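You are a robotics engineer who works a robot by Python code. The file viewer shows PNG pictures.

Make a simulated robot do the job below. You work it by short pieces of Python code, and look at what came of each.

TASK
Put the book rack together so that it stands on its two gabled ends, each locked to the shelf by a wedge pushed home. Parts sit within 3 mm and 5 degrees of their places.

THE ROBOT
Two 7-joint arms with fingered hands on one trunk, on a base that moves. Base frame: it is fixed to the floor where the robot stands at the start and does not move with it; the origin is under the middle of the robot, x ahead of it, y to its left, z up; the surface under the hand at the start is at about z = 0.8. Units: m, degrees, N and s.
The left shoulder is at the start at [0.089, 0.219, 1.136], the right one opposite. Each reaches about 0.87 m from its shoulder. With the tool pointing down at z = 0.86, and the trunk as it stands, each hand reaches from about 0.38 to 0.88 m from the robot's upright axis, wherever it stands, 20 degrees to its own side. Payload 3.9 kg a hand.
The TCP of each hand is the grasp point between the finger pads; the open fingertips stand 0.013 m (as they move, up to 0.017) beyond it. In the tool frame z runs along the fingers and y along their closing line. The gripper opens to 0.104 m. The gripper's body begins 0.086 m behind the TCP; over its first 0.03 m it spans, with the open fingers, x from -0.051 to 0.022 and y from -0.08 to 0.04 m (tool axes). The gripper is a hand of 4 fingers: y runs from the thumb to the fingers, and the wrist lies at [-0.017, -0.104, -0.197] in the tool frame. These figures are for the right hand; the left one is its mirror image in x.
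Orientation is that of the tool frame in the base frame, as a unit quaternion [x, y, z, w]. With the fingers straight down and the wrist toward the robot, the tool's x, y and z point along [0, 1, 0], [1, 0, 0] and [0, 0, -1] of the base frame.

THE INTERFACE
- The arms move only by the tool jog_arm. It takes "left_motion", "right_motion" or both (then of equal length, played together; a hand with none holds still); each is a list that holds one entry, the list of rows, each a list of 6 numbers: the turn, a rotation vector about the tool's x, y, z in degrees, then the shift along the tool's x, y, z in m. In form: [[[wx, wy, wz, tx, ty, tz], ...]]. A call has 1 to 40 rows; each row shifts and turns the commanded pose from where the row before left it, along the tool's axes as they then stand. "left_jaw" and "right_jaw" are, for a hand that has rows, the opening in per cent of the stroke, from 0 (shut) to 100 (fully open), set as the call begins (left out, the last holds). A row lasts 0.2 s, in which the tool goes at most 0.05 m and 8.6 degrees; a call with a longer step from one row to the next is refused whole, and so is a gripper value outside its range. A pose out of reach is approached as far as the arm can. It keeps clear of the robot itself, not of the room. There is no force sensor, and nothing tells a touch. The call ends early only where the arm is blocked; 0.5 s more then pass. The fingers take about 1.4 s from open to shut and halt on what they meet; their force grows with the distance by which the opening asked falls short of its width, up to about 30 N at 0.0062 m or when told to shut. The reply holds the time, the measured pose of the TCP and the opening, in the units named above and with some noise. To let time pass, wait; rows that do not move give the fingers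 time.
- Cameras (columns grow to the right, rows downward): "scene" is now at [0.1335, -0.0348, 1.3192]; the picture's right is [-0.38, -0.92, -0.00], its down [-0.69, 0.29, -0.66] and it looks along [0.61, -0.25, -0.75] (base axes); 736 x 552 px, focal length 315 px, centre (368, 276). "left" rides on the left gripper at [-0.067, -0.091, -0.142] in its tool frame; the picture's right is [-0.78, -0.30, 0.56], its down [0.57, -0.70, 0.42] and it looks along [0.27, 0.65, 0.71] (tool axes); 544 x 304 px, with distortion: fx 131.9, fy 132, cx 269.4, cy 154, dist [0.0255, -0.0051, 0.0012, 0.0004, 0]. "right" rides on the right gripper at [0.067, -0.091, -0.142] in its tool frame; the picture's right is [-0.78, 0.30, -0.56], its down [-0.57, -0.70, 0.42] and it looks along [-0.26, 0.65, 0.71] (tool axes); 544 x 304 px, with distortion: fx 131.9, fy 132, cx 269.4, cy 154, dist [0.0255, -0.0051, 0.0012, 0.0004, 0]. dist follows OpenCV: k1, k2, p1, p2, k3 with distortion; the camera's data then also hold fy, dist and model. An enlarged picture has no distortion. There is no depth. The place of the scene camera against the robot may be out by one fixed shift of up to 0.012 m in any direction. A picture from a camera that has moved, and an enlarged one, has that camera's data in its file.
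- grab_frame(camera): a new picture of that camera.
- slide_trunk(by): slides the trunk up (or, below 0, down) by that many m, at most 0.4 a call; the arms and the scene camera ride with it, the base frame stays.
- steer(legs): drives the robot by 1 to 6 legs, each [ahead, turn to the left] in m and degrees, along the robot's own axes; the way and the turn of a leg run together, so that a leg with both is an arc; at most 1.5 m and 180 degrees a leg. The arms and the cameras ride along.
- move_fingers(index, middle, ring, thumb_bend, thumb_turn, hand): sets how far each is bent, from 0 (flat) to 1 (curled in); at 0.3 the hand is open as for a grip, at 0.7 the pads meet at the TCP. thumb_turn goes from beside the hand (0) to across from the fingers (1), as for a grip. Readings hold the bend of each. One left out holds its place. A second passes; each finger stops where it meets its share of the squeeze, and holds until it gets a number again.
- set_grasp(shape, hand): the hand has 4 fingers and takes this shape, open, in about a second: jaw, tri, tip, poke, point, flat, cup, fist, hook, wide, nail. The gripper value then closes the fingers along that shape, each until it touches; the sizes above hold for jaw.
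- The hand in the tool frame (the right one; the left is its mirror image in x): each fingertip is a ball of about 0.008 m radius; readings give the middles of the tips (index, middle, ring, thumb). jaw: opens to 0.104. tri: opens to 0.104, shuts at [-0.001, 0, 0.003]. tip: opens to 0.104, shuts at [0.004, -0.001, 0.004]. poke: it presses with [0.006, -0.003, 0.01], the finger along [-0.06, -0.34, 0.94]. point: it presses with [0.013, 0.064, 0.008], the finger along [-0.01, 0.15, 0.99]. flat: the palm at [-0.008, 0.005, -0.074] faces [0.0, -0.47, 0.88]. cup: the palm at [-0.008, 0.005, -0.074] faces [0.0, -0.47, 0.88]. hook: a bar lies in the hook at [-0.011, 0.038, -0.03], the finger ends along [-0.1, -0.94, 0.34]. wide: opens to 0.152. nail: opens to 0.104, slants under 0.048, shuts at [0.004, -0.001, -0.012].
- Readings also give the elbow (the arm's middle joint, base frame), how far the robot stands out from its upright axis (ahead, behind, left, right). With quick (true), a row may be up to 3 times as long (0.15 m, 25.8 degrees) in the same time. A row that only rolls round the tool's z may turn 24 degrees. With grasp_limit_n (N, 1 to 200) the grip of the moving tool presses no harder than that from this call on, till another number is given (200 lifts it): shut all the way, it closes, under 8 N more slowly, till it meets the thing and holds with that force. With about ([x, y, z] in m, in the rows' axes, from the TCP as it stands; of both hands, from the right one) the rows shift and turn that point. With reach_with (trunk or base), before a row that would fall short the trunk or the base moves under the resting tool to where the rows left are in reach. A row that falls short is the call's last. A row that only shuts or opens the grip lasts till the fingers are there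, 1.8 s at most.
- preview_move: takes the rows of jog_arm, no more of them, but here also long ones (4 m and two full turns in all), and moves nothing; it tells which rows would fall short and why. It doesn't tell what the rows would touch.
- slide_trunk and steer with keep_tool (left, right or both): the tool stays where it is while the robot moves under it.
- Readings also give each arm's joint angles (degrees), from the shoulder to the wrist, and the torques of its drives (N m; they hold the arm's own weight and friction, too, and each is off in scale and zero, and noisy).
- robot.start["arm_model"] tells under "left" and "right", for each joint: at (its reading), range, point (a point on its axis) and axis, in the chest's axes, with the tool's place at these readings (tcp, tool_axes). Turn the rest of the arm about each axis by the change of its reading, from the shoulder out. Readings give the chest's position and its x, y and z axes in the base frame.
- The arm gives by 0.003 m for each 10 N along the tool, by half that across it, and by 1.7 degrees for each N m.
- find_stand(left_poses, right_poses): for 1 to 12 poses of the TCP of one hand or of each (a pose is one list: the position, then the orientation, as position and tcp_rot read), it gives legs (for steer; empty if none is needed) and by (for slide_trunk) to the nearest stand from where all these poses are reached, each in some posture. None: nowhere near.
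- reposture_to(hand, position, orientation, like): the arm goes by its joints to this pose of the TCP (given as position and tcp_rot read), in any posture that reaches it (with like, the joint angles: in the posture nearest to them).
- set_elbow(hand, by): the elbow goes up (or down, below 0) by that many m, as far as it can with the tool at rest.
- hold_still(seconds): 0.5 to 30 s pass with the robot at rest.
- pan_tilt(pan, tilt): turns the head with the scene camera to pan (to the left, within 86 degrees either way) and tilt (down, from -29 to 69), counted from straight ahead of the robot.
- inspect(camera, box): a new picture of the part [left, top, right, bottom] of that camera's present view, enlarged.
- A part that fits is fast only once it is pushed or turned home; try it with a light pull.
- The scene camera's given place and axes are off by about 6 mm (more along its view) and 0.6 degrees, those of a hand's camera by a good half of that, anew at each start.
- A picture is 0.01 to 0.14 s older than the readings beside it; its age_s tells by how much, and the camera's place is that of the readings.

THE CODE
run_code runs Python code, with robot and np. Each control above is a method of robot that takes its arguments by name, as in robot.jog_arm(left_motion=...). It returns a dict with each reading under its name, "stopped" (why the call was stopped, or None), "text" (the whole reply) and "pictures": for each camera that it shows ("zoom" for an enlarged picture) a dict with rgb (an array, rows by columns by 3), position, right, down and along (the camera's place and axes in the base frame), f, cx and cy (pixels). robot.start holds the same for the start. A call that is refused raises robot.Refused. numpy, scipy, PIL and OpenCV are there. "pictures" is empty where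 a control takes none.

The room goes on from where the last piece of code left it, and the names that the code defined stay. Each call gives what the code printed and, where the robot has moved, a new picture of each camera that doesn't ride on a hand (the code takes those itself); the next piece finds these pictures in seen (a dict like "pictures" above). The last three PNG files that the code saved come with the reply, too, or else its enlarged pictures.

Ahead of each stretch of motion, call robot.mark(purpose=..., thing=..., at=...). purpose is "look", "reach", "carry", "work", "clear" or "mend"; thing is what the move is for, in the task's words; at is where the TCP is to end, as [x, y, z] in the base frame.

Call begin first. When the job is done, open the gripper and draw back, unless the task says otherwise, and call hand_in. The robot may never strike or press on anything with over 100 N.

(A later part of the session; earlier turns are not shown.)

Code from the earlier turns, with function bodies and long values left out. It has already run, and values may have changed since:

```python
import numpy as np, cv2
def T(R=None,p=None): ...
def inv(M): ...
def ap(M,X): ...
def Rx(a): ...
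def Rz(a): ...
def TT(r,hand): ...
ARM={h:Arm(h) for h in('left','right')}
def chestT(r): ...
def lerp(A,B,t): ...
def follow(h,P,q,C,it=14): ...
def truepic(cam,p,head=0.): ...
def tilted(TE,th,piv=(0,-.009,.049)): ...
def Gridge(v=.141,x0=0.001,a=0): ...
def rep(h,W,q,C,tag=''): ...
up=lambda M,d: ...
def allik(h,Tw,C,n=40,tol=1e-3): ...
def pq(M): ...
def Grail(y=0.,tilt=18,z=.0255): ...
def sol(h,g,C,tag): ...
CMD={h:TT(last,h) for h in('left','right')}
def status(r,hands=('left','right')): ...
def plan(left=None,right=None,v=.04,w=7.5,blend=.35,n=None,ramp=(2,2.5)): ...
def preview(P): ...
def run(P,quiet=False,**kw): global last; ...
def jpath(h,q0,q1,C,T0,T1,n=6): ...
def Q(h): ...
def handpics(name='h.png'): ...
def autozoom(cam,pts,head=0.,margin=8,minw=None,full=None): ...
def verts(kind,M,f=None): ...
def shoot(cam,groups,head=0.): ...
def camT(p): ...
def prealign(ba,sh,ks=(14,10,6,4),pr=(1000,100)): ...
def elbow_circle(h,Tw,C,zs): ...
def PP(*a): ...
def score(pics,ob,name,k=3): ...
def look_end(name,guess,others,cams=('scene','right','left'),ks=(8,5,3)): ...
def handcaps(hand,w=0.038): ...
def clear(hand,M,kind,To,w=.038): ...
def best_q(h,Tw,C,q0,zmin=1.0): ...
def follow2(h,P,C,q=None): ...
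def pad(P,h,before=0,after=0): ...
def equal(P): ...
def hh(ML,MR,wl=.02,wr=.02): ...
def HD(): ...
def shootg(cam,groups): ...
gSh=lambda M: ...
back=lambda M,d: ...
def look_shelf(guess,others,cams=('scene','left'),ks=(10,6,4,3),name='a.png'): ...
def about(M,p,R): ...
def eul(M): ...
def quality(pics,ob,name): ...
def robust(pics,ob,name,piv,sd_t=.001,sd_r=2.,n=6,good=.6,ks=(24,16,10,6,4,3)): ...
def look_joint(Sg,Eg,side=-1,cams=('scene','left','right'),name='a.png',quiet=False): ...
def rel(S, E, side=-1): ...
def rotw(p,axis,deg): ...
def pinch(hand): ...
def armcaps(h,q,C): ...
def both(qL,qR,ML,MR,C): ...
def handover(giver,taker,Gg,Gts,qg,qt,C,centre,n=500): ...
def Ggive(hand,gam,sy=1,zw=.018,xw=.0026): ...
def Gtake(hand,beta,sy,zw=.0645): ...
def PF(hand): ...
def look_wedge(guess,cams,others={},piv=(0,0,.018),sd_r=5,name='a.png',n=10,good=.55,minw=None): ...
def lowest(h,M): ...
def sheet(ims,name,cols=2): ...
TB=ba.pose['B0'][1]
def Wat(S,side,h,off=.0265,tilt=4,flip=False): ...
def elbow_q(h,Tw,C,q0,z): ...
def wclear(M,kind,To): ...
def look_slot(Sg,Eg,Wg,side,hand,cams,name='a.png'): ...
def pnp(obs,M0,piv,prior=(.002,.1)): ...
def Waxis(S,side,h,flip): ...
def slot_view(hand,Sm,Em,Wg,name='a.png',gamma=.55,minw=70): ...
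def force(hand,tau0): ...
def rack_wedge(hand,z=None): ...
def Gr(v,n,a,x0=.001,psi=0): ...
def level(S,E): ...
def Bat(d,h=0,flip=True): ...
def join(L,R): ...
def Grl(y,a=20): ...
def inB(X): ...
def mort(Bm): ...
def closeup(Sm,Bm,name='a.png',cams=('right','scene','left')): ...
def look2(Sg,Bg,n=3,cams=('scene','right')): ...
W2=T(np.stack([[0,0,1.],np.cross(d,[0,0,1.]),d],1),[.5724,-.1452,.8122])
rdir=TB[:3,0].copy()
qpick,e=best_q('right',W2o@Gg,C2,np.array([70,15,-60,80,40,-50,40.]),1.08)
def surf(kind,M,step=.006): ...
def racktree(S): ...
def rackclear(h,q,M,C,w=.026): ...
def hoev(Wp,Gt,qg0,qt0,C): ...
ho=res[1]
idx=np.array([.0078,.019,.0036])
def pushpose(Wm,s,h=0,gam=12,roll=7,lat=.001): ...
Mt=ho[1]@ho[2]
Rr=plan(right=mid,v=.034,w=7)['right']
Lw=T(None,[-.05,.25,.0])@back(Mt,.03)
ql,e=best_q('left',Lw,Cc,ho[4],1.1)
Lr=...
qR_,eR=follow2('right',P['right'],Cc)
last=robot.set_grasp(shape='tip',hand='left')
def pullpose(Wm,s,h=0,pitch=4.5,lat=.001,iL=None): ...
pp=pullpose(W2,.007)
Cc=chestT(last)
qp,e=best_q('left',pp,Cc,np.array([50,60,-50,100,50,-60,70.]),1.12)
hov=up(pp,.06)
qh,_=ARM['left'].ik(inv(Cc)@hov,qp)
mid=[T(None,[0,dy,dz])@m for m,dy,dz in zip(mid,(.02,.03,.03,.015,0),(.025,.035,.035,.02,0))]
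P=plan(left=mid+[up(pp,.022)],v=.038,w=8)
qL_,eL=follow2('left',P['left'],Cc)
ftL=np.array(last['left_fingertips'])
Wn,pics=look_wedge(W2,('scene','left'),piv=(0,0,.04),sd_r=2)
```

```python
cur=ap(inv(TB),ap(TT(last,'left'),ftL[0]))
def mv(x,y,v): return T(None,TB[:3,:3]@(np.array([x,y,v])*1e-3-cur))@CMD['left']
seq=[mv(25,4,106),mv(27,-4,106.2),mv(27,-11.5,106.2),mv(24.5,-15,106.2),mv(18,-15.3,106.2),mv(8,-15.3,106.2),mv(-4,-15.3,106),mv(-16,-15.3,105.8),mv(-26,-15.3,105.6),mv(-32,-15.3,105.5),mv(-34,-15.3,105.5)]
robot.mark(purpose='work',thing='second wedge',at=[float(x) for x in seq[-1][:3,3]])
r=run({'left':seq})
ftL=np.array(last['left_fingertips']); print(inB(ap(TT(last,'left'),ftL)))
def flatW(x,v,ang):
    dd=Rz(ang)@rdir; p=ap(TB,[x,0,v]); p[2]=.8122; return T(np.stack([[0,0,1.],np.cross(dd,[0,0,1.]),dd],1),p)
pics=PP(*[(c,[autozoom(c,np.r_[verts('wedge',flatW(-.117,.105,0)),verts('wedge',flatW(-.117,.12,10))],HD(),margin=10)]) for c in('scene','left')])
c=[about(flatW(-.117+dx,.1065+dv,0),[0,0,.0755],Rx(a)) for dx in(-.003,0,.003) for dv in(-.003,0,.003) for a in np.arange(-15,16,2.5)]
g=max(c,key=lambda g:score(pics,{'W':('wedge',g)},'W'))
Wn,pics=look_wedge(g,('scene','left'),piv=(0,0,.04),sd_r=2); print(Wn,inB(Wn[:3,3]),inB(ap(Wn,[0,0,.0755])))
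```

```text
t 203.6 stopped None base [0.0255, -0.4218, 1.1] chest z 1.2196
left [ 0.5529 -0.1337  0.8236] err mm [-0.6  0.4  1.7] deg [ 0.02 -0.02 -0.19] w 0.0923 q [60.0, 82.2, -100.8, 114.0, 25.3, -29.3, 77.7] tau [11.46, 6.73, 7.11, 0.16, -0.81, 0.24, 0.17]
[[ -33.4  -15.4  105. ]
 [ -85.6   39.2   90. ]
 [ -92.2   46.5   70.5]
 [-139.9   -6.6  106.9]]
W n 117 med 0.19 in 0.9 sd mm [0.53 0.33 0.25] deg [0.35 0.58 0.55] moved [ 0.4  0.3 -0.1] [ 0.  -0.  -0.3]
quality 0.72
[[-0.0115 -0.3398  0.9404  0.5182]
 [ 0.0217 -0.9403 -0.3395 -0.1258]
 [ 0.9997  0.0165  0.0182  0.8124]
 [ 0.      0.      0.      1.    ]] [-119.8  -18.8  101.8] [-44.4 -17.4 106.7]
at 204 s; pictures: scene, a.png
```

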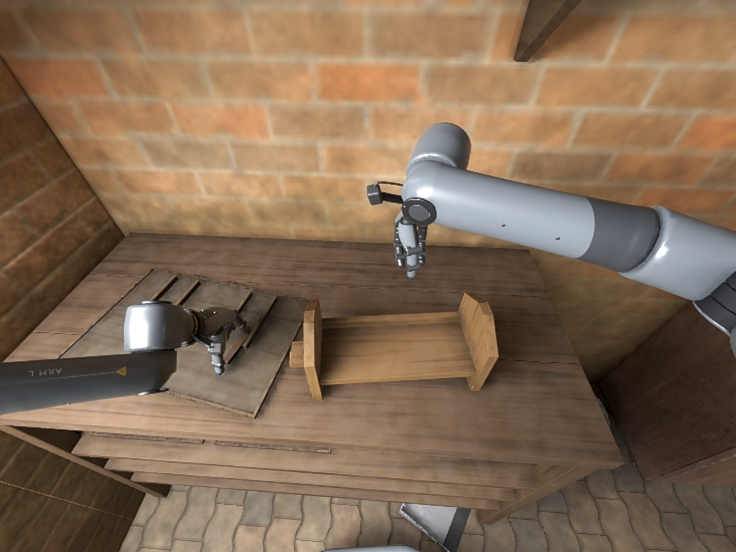

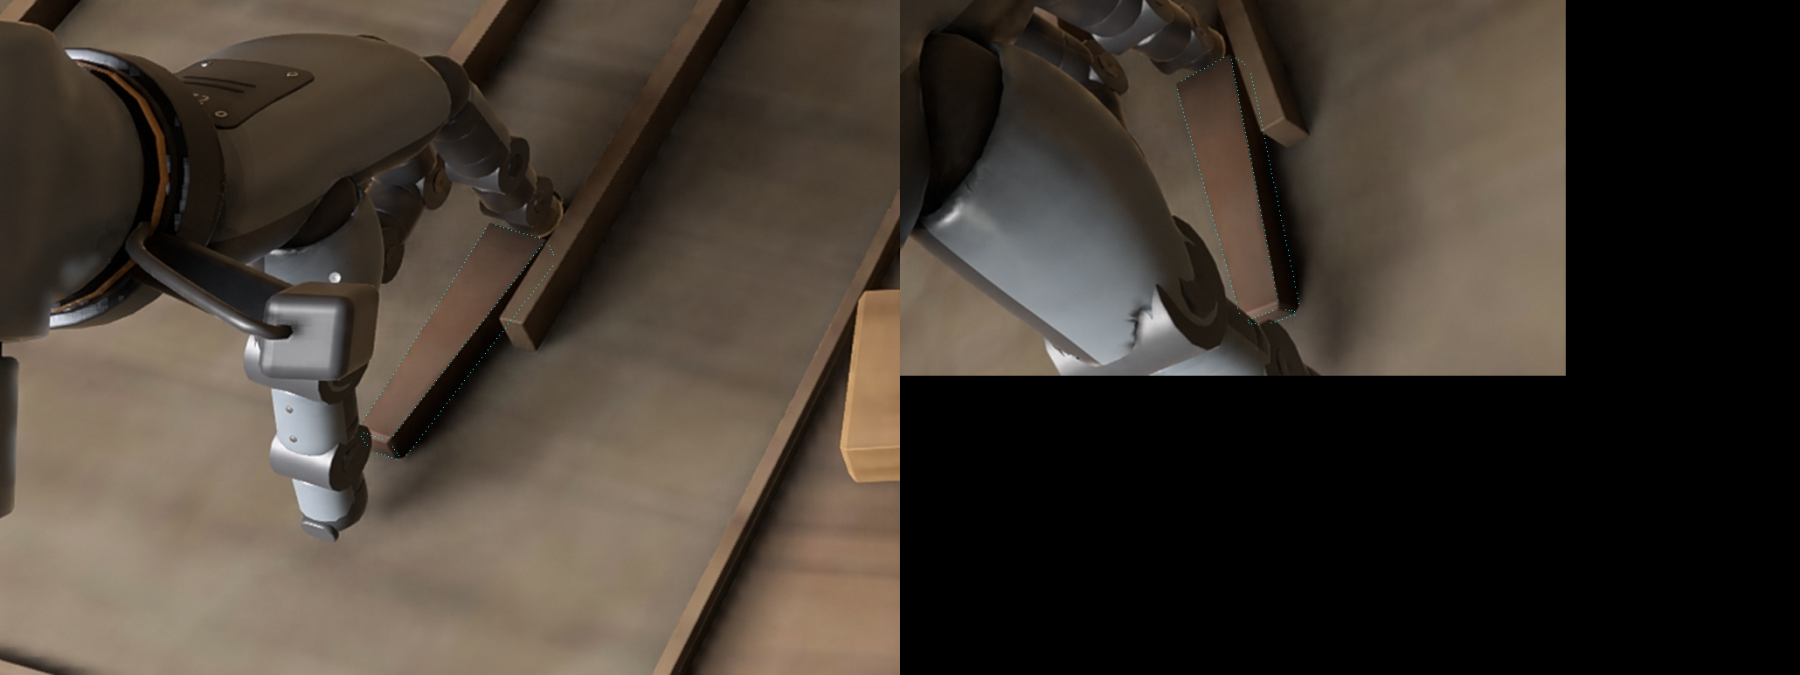

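```python
dd=Wn[:3,2].copy(); dd[2]=0; dd/=np.linalg.norm(dd)
W3=T(np.stack([[0,0,1.],np.cross(dd,[0,0,1.]),dd],1),[Wn[0,3],Wn[1,3],.8122])
fR=np.array([[.0078,.019,.0036],[.0013,-.0215,.003]])
def pickpose(W,gam=27,roll=3.5):
    M=W@Ggive('right',gam,-1,zw=.019,xw=.0030); c=ap(M,PF('right')[:3,3])
    M=rotw(c,W[:3,2],-roll)@M
    return up(M,.8064+.0088-ap(M,fR[0])[2])
pk=pickpose(W3); print(pk,ap(inv(W3)@pk,fR)*1e3)
Cc=chestT(last)
qpick,e=best_q('right',pk,Cc,qpick,1.1); print(np.round(qpick),e,rackclear('right',qpick,pk,Cc))
hov=back(pk,.06); qh,_=ARM['right'].ik(inv(Cc)@hov,qpick)
mid=jpath('right',Q('right'),qh,Cc,CMD['right'],hov,5)
mid=[up(m,d) for m,d in zip(mid,(.02,.055,.07,.05,0))]
Rr=plan(right=mid+[back(pk,.024)],v=.036,w=7)['right']
l0=T(None,rdir*.004+[0,0,.012])@CMD['left']; l1=T(None,[0,.02,.07])@CMD['left']
Lw=T(None,[-.05,.25,.0])@back(Mt,.03)
qa,_=ARM['left'].ik(inv(Cc)@l1,Q('left')); ql,e=best_q('left',Lw,Cc,ho[4],1.15)
Lr=plan(left=[l0,l1]+[T(None,[0,.02,0])@m for m in jpath('left',qa,ql,Cc,l1,Lw,4)[:-1]]+[Lw],v=.04,w=8.2)['left']
print(len(Lr),len(Rr))
P=join(Lr,[CMD['right']]*2+Rr)
def report(P,wl=.03,wr=.03):
    Cc=chestT(last); qR_,eR=follow2('right',P['right'],Cc); qL_,eL=follow2('left',P['left'],Cc)
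    for m,l,a,b,e1,e2 in zip(P['right'],P['left'],qR_,qL_,eR,eL):
        print(np.round(m[:3,3],2),np.round(l[:3,3],2),np.round(np.array(rackclear('right',a,m,Cc,wr))*1e3),np.round(np.array(rackclear('left',b,l,Cc,wl))*1e3),round(both(b,a,l,m,Cc)[0]*1e3),round(hh(l,m,wl,wr)*1e3),np.round(a).astype(int),np.round(b).astype(int),np.round(e1[2],2),np.round(e2[:3],2))
report(P,.06,.04); pv=preview(P)
```

```text
[[-0.7179  0.5781  0.3878  0.5376]
 [ 0.5163  0.8159 -0.2605 -0.1315]
 [-0.467   0.0132 -0.8842  0.8218]
 [ 0.      0.      0.      1.    ]] [[  3.     -20.9298  20.2606]
 [  6.0321  19.6032  14.7158]]
[ 69. -12. -96.  57.  22. -57.  50.] 0.05629597048969626 (np.float64(0.06943385530556574), np.float64(0.1011377859649619))
14 16
[ 0.6  -0.51  1.01] [ 0.56 -0.13  0.83] [197. 111.] [173. 104.] 280 280 [ 69  54 -63 108  71 -85  63] [  61   82 -101  114   27  -30   77] 1.21 [0.23 0.06 1.23]
[ 0.6  -0.51  1.01] [ 0.56 -0.13  0.86] [197. 111.] [190. 118.] 272 272 [ 69  54 -63 108  71 -85  63] [  65   86 -102  118   32  -31   73] 1.21 [0.22 0.07 1.25]
[ 0.6  -0.5   1.01] [ 0.56 -0.11  0.89] [194. 109.] [219. 143.] 260 260 [ 69  53 -63 107  70 -85  63] [  70   91 -102  121   42  -31   66] 1.2 [0.2  0.07 1.27]
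[ 0.6  -0.47  1.  ] [ 0.57 -0.08  0.91] [189. 105.] [249. 171.] 243 243 [ 70  49 -65 105  67 -85  62] [  73   93 -102  118   53  -33   63] 1.2 [0.2  0.07 1.28]
[ 0.61 -0.44  0.99] [ 0.58 -0.05  0.92] [179. 100.] [280. 202.] 224 224 [ 71  43 -66 101  64 -84  61] [  76   94 -102  115   65  -35   60] 1.19 [0.2  0.07 1.29]
[ 0.61 -0.41  0.99] [ 0.58 -0.03  0.94] [176.  78.] [309. 233.] 206 206 [ 73  38 -68  98  62 -83  60] [  79   94 -102  111   76  -39   56] 1.19 [0.2  0.07 1.29]
[ 0.61 -0.37  0.99] [ 0.58 -0.02  0.96] [178.  56.] [337. 255.] 191 191 [ 75  33 -70  96  59 -83  59] [  82   94 -101  108   87  -42   54] 1.19 [0.2  0.07 1.3 ]
[ 0.61 -0.34  0.98] [ 0.58 -0.01  0.98] [175.  35.] [365. 271.] 186 186 [ 76  28 -72  93  56 -82  57] [  84   95 -100  104   98  -46   51] 1.18 [0.2  0.07 1.3 ]
[ 0.6  -0.31  0.98] [ 0.58 -0.01  1.  ] [165.  23.] [394. 285.] 191 191 [ 77  23 -74  90  53 -80  56] [ 86  95 -99 100 109 -51  48] 1.18 [0.19 0.07 1.31]
[ 0.59 -0.27  0.97] [ 0.58 -0.01  1.02] [154.  25.] [400. 295.] 206 190 [ 78  18 -76  88  49 -79  55] [ 87  96 -97  95 119 -56  45] 1.18 [0.19 0.07 1.31]
[ 0.58 -0.24  0.96] [ 0.57 -0.01  1.05] [139.  47.] [400. 299.] 187 159 [ 78  13 -79  85  46 -77  54] [ 87  97 -94  92 128 -62  44] 1.17 [0.19 0.07 1.31]
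[ 0.57 -0.21  0.94] [ 0.57 -0.02  1.08] [127.  75.] [400. 303.] 165 133 [ 79   8 -81  82  42 -75  53] [ 86  98 -91  90 135 -66  43] 1.17 [0.18 0.07 1.32]
[ 0.56 -0.19  0.93] [ 0.56 -0.03  1.1 ] [118.  82.] [400. 305.] 154 119 [ 79   4 -85  79  38 -72  53] [ 85  99 -88  88 140 -69  43] 1.16 [0.18 0.07 1.32]
[ 0.54 -0.16  0.91] [ 0.56 -0.03  1.11] [115.  92.] [400. 304.] 150 117 [ 79  -1 -88  75  35 -69  53] [ 85  99 -87  88 141 -70  43] 1.15 [0.18 0.07 1.32]
[ 0.53 -0.14  0.89] [ 0.56 -0.03  1.11] [116. 109.] [400. 304.] 148 115 [ 79  -6 -92  71  31 -66  53] [ 85  99 -87  88 141 -70  43] 1.14 [0.18 0.07 1.32]
[ 0.52 -0.12  0.87] [ 0.56 -0.03  1.11] [109. 122.] [400. 304.] 152 121 [ 78 -10 -96  66  29 -62  53] [ 85  99 -87  88 141 -70  43] 1.14 [0.18 0.07 1.32]
[ 0.53 -0.12  0.85] [ 0.56 -0.03  1.11] [ 94. 117.] [400. 304.] 167 136 [ 76 -10 -97  63  27 -60  53] [ 85  99 -87  88 141 -70  43] 1.13 [0.18 0.07 1.32]
[ 0.53 -0.13  0.84] [ 0.56 -0.03  1.11] [ 90. 116.] [400. 304.] 172 141 [ 75 -11 -98  62  27 -59  53] [ 85  99 -87  88 141 -70  43] 1.12 [0.18 0.07 1.32]
{'left': 18, 'right': 18} every row is in reach
left fingertips at the last pose, as now bent (base frame): [[0.602, -0.033, 1.082], [0.562, 0.012, 1.13], [0.548, 0.028, 1.126], [0.519, -0.044, 1.149]]
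right fingertips at the last pose, as now bent (base frame): [[0.537, -0.102, 0.837], [0.551, -0.113, 0.846], [0.565, -0.122, 0.86], [0.514, -0.148, 0.841]]
at 204 s; pictures: scene
```

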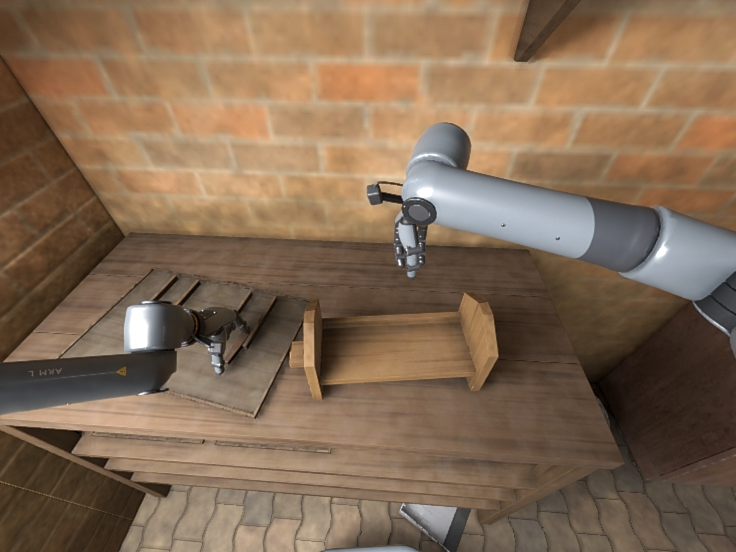

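```python
mid=jpath('right',Q('right'),qh,Cc,CMD['right'],hov,5)
mid=[up(m,d) for m,d in zip(mid,(.035,.08,.09,.06,0))]
Rr=plan(right=mid+[back(pk,.024)],v=.036,w=7)['right']
P=join(Lr,[CMD['right']]*1+Rr)
qR_,eR=follow2('right',P['right'],Cc); qL_,eL=follow2('left',P['left'],Cc)
c1=min(min(rackclear('right',a,m,Cc,.06)) for a,m in zip(qR_,P['right'])); c2=min(both(b,a,l,m,Cc)[0] for m,l,a,b in zip(P['right'],P['left'],qR_,qL_)); print(c1,c2)
pv=preview(P)
if 'every row is in reach' in pv and c1>.03 and c2>.06:
    robot.mark(purpose='reach',thing='second wedge',at=[float(x) for x in pk[:3,3]])
    last=robot.set_grasp(shape='tip',hand='right')
    r=run(P,left_jaw=26,right_jaw=26)
    print(r['right_fingertips'],r['right_elbow'],r['left_elbow'])
    Wn,pics=look_wedge(W3,('scene','right','left'),piv=(0,0,.04),sd_r=2); print(inv(W3)@Wn); handpics()
```

```text
0.031151160231898123 0.1464920480900636
{'left': 17, 'right': 17} every row is in reach
left fingertips at the last pose, as now bent (base frame): [[0.602, -0.033, 1.082], [0.562, 0.012, 1.13], [0.548, 0.028, 1.126], [0.519, -0.044, 1.149]]
right fingertips at the last pose, as now bent (base frame): [[0.537, -0.102, 0.837], [0.551, -0.113, 0.846], [0.565, -0.122, 0.859], [0.514, -0.147, 0.841]]
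t 208.4 stopped None base [0.0255, -0.4218, 1.1] chest z 1.2194
left [ 0.5599 -0.0318  1.1104] err mm [-0.7 -0.5  0. ] deg [ 0.01  0.19 -0.27] w 0.0262 q [86.0, 98.8, -88.1, 87.8, 141.6, -70.7, 42.9] tau [11.39, 3.62, 8.39, -3.05, -0.26, 0.26, 0.2]
right [ 0.5282 -0.125   0.8444] err mm [-0.1  0.3  1.4] deg [-0.05  0.14 -0.16] w 0.0269 q [79.8, -10.7, -101.9, 62.7, 31.5, -57.3, 57.5] tau [19.95, 1.71, 6.15, -0.8, -1.54, 0.04, 0.23]
[[0.0089, 0.021, 0.0038], [-0.0107, -0.0025, -0.0465], [-0.03, -0.0074, -0.0541], [0.0, -0.0222, 0.0024]] [0.3552, -0.494, 1.1416] [0.1789, 0.0664, 1.3189]
W n 125 med 0.32 in 0.88 sd mm [0.21 0.11 0.35] deg [0.22 0.46 0.53] moved [ 0.   0.  -0.1] [ 0. -0. -0.]
quality 0.58
[[ 1.     -0.0001  0.0017 -0.0011]
 [ 0.0001  1.     -0.0046 -0.0012]
 [-0.0017  0.0046  1.     -0.0008]
 [ 0.      0.      0.      1.    ]]
at 208 s; pictures: scene, a.png, h.png
```

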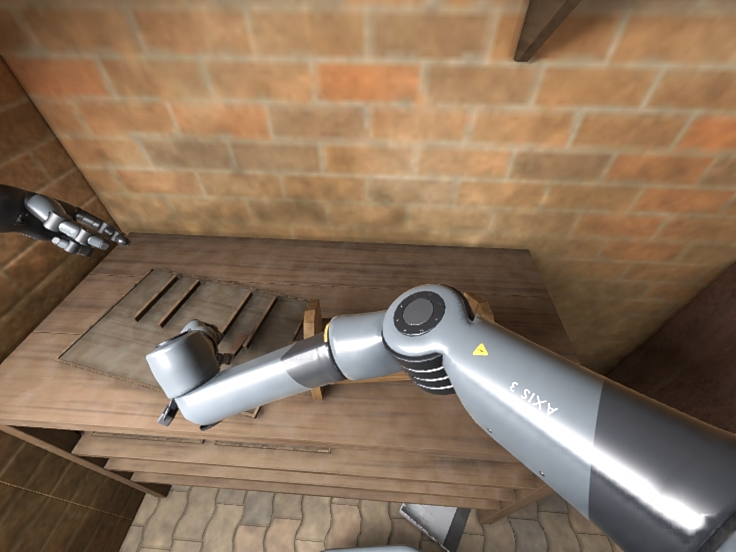

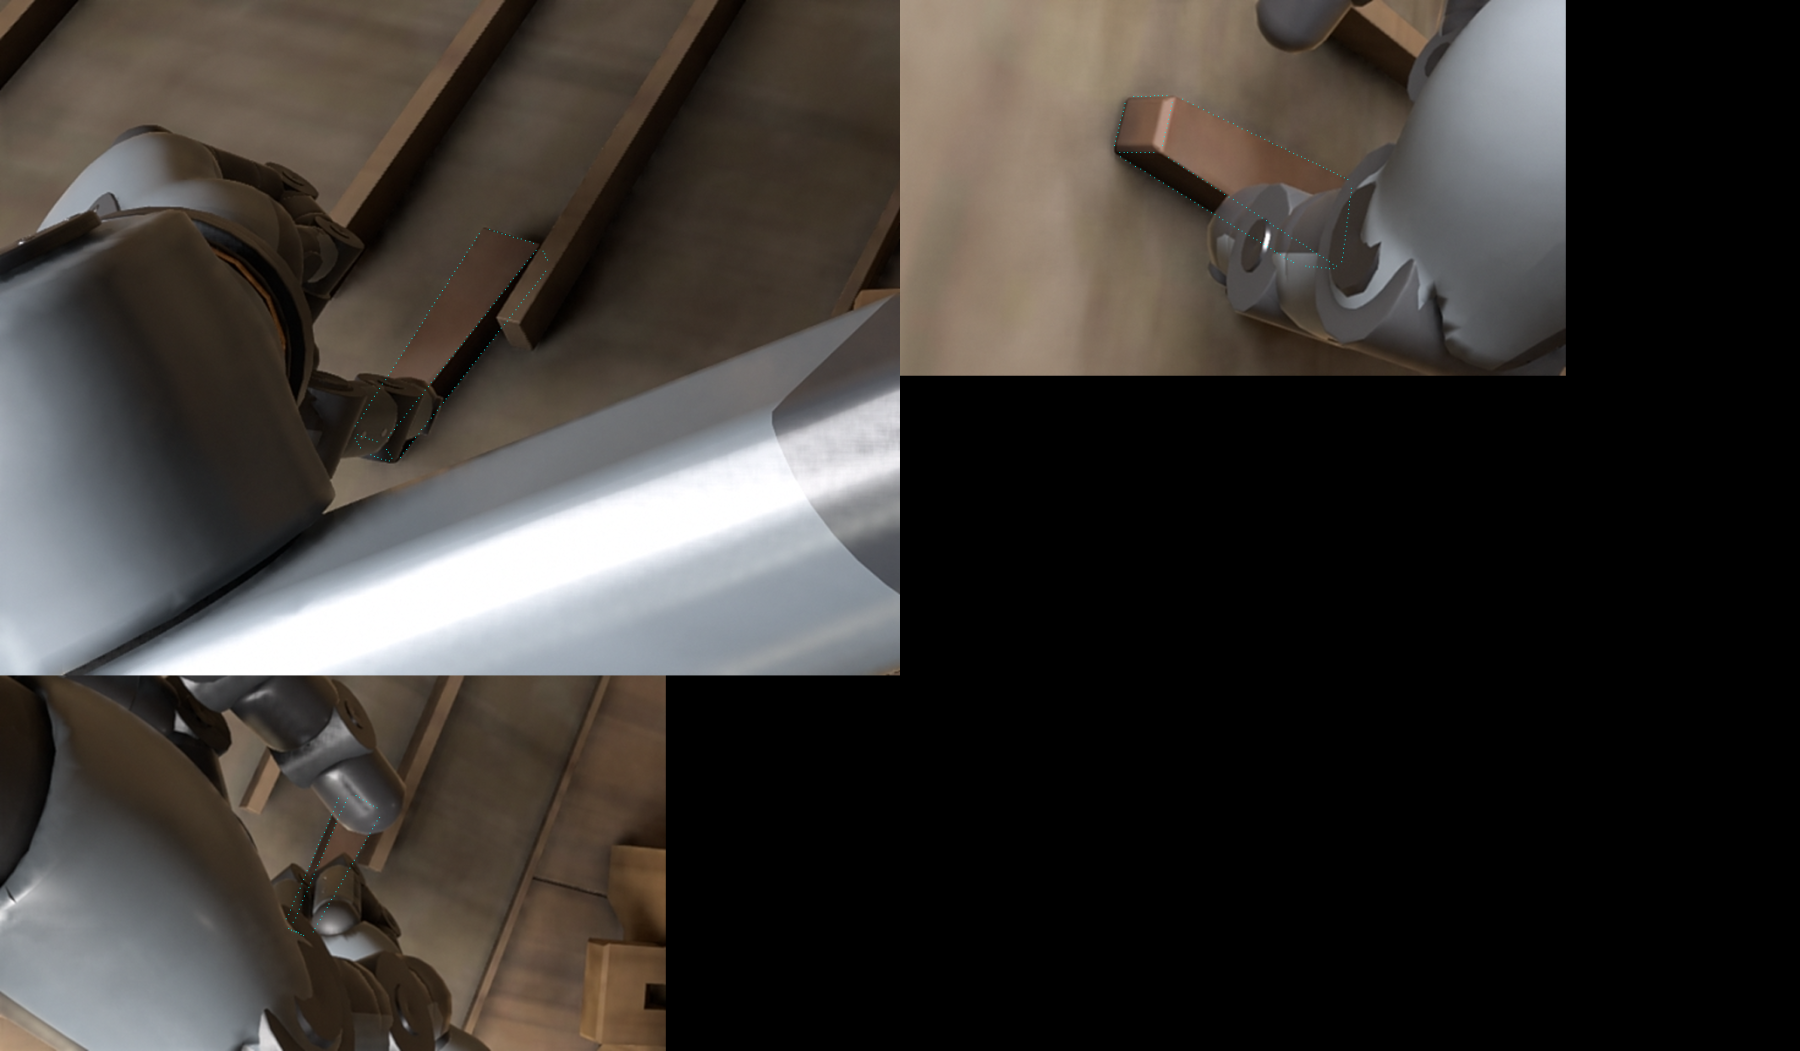

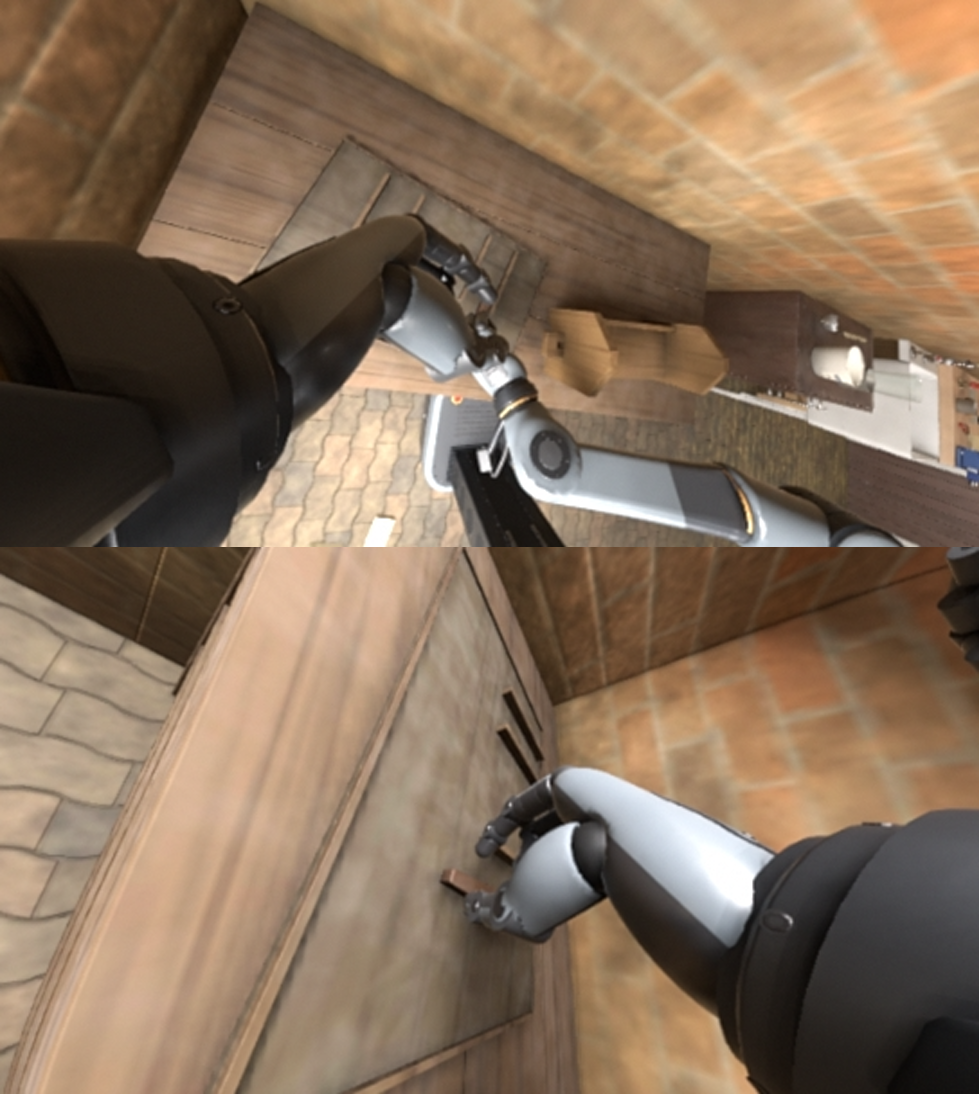

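```python
off=TT(last,'right')[:3,3]-CMD['right'][:3,3]
pk2=T(None,-off+W3[:3,:3]@[-.0003,-.0008,-.0005])@pk
tauR=np.array(last['right_joint torques'])
r=run(plan(right=[pk2],v=.011,ramp=(1,2.5)))
fr=np.array(r['right_fingertips']); print(fr[[0,3]],ap(inv(W3)@TT(last,'right'),fr[[0,3]])*1e3,force('right',tauR))
ims=[]
for c in('right','scene','left'):
    z=autozoom(c,ap(W3,[[x,y,z] for x in(-.006,.02) for y in(-.035,.035) for z in(-.005,.045)]),HD(),margin=4)
    if z is not None: ims.append(cv2.resize((255*(z['rgb']/255.)**.6).astype(np.uint8),None,fx=880/z['rgb'].shape[1],fy=880/z['rgb'].shape[1],interpolation=cv2.INTER_CUBIC))
sheet(ims,'a.png')
```

```text
t 209.7 stopped None base [0.0255, -0.4218, 1.1] chest z 1.2195
right [ 0.5362 -0.1304  0.8227] err mm [-1.4  0.5  2.6] deg [ 0.15 -0.04 -0.21] w 0.0271 q [78.3, -11.7, -104.9, 58.9, 31.0, -53.9, 58.6] tau [18.16, 2.16, 5.16, 0.14, -0.81, -0.08, 0.21]
[[ 0.0086  0.0201  0.0038]
 [ 0.     -0.0222  0.0024]] [[  3.4458 -22.7624  18.3056]
 [  8.0283  19.918   13.5527]] [-1.6298 -2.2492 -2.7142]
at 210 s; pictures: scene, a.png
```

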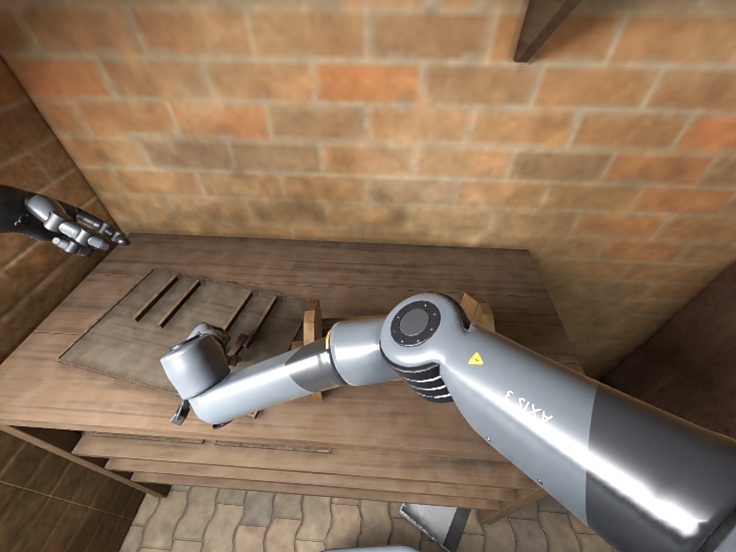

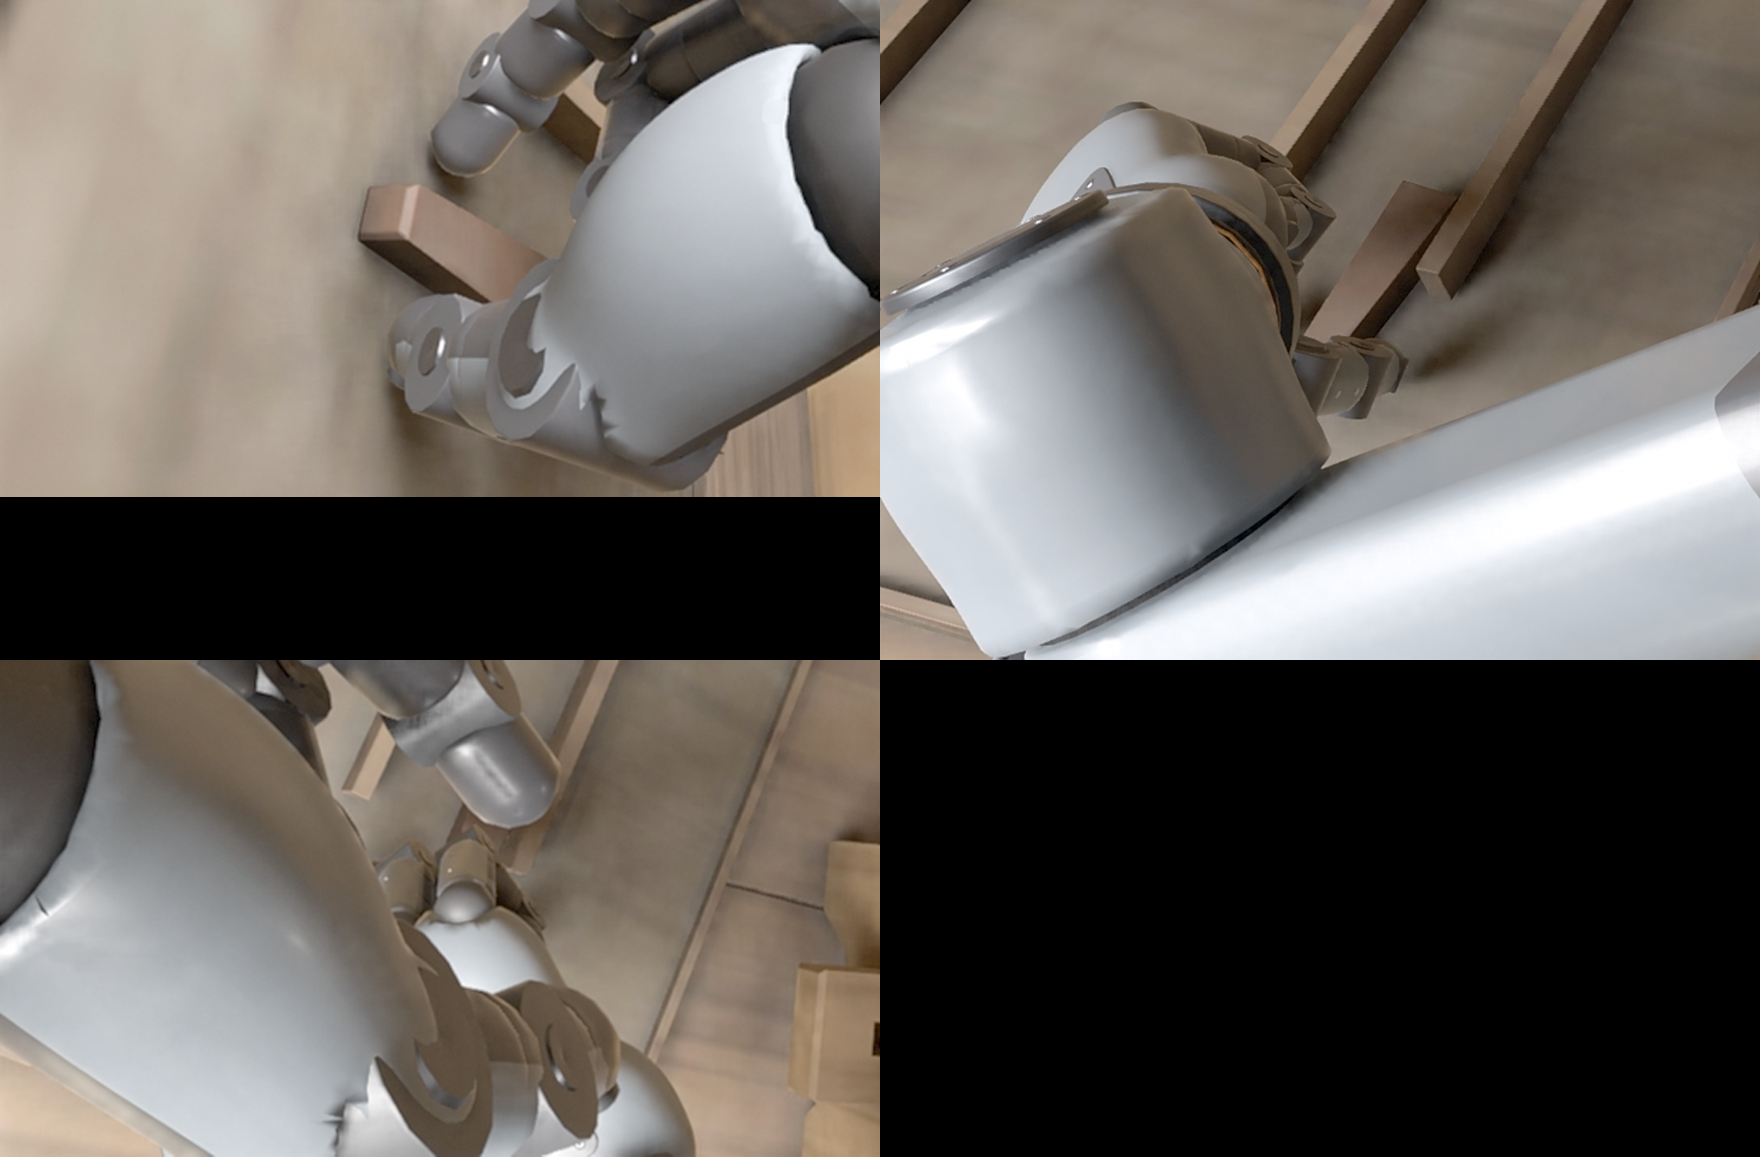

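```python
c=ap(CMD['right'],fr[0])
t1=T(None,W3[:3,:3]@[-.0003,0,.0015])@rotw(c,W3[:3,2],2.3)@CMD['right']
r=run({'right':[lerp(CMD['right'],t1,.6),t1]})
fr=np.array(r['right_fingertips']); f_=ap(inv(W3)@TT(last,'right'),fr[[0,3]])*1e3; print(f_,force('right',tauR))
if f_[0,0]<4.6 and f_[1,0]<7.5:
    r=run({'right':[CMD['right']]},right_jaw=0,grasp_limit_n=10)
    fr=np.array(r['right_fingertips']); print(fr[[0,3]],ap(inv(W3)@TT(last,'right'),fr[[0,3]])*1e3)
Wn,pics=look_wedge(W3,('scene','right'),piv=(0,0,.018),sd_r=5); print(inv(W3)@Wn)
```

```text
t 210.4 stopped None base [0.0255, -0.4218, 1.1] chest z 1.2194
right [ 0.5374 -0.1306  0.8219] err mm [-1.5  1.1  3. ] deg [0.29 0.01 0.04] w 0.0272 q [77.5, -10.3, -105.2, 60.2, 27.6, -52.6, 61.6] tau [19.11, 2.73, 4.65, -0.13, -0.39, -0.26, 0.06]
[[  3.5398 -23.2598  19.4042]
 [  6.3246  19.5955  14.8347]] [-2.1726 -4.1314 -2.0989]
t 212.1 stopped None base [0.0255, -0.4218, 1.1] chest z 1.2194
right [ 0.5392 -0.1319  0.8233] err mm [ 0.3 -0.2  4.4] deg [ 0.04 -0.03 -0.01] w 0.0086 q [77.5, -10.3, -105.1, 60.0, 27.6, -52.6, 61.6] tau [17.33, 1.26, 4.51, 0.37, 0.0, -0.23, 0.08]
[[ 0.0075  0.0117  0.0042]
 [-0.0015 -0.011   0.0029]] [[  4.5618 -14.2238  20.4441]
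 [  8.6295   9.8682  21.4498]]
W n 74 med 0.39 in 0.92 sd mm [0.81 0.48 0.88] deg [0.64 0.74 0.66] moved [ 0.  0. -0.] [-0.  0. -0.]
quality 0.45
[[ 0.9969  0.0751 -0.0251  0.0004]
 [-0.0771  0.9929 -0.0905 -0.0016]
 [ 0.0181  0.0921  0.9956  0.0015]
 [ 0.      0.      0.      1.    ]]
at 212 s; pictures: scene, a.png
```

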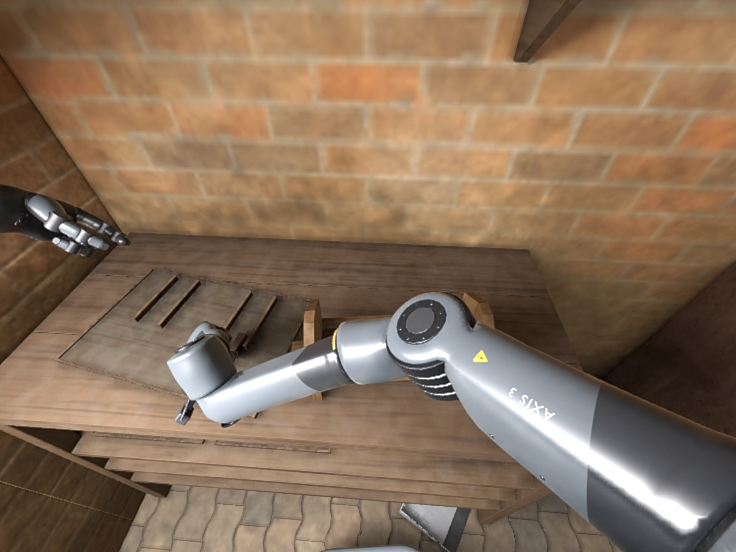

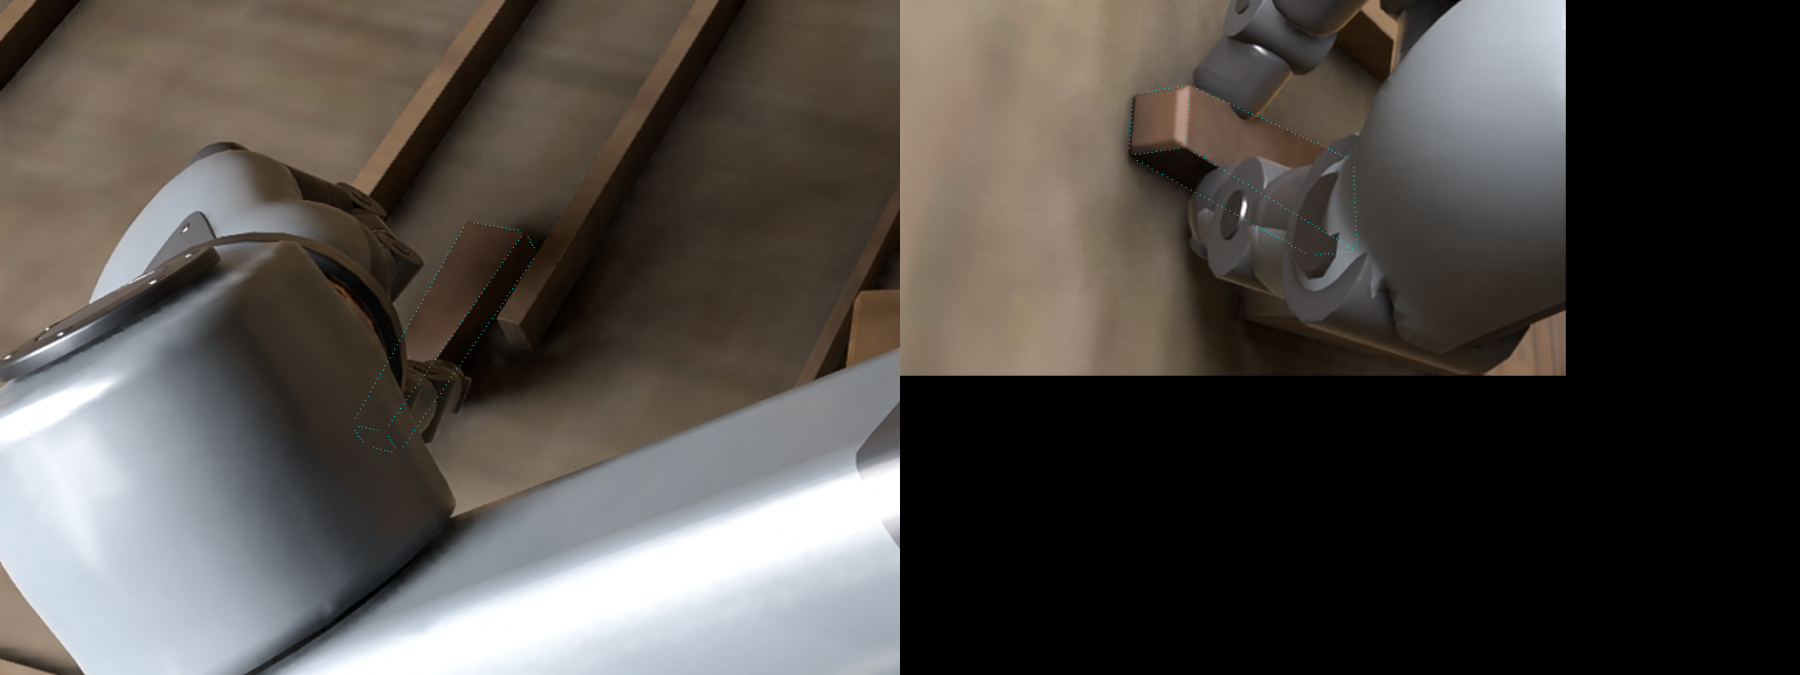

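```python
GW=inv(TT(last,'right'))@Wn
robot.mark(purpose='carry',thing='second wedge',at=[float(x) for x in (ho[1]@inv(GW))[:3,3]])
r=run({'right':[up(CMD['right'],d) for d in(.003,.009,.018,.029,.038)]})
print(r['right_fingertips'])
Wn,pics=look_wedge(TT(last,'right')@GW,('scene','right','left'),piv=(0,0,.018),sd_r=6); GW2=inv(TT(last,'right'))@Wn; print(inv(GW)@GW2,Wn[:3,3]); fr=np.array(r['right_fingertips']); print(ap(inv(GW2),fr[[0,3]])*1e3)
```

```text
t 213.5 stopped None base [0.0255, -0.4218, 1.1] chest z 1.2194
right [ 0.538  -0.1311  0.8575] err mm [-0.9  0.6  0.6] deg [-0.06  0.36 -0.08] w 0.0081 q [80.6, -6.9, -100.9, 66.6, 29.6, -56.6, 59.1] tau [21.32, 1.9, 6.45, -0.25, -1.34, -0.06, 0.13]
[[0.0075, 0.0117, 0.0042], [-0.011, -0.0027, -0.0557], [-0.03, -0.0053, -0.0629], [-0.0002, -0.0129, 0.0021]]
W n 104 med 0.41 in 0.9 sd mm [0.25 0.16 0.34] deg [0.21 0.28 0.63] moved [ 0. -0.  0.] [-0.   0.   0.1]
quality 0.47
[[ 0.9935 -0.0944 -0.0631 -0.0003]
 [ 0.0969  0.9945  0.0385 -0.0012]
 [ 0.0591 -0.0444  0.9973  0.0029]
 [ 0.      0.      0.      1.    ]] [ 0.522  -0.1236  0.8464]
[[  5.8401 -10.5976  16.2015]
 [ 10.1897  14.772   13.6868]]
at 214 s; pictures: scene, a.png
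```

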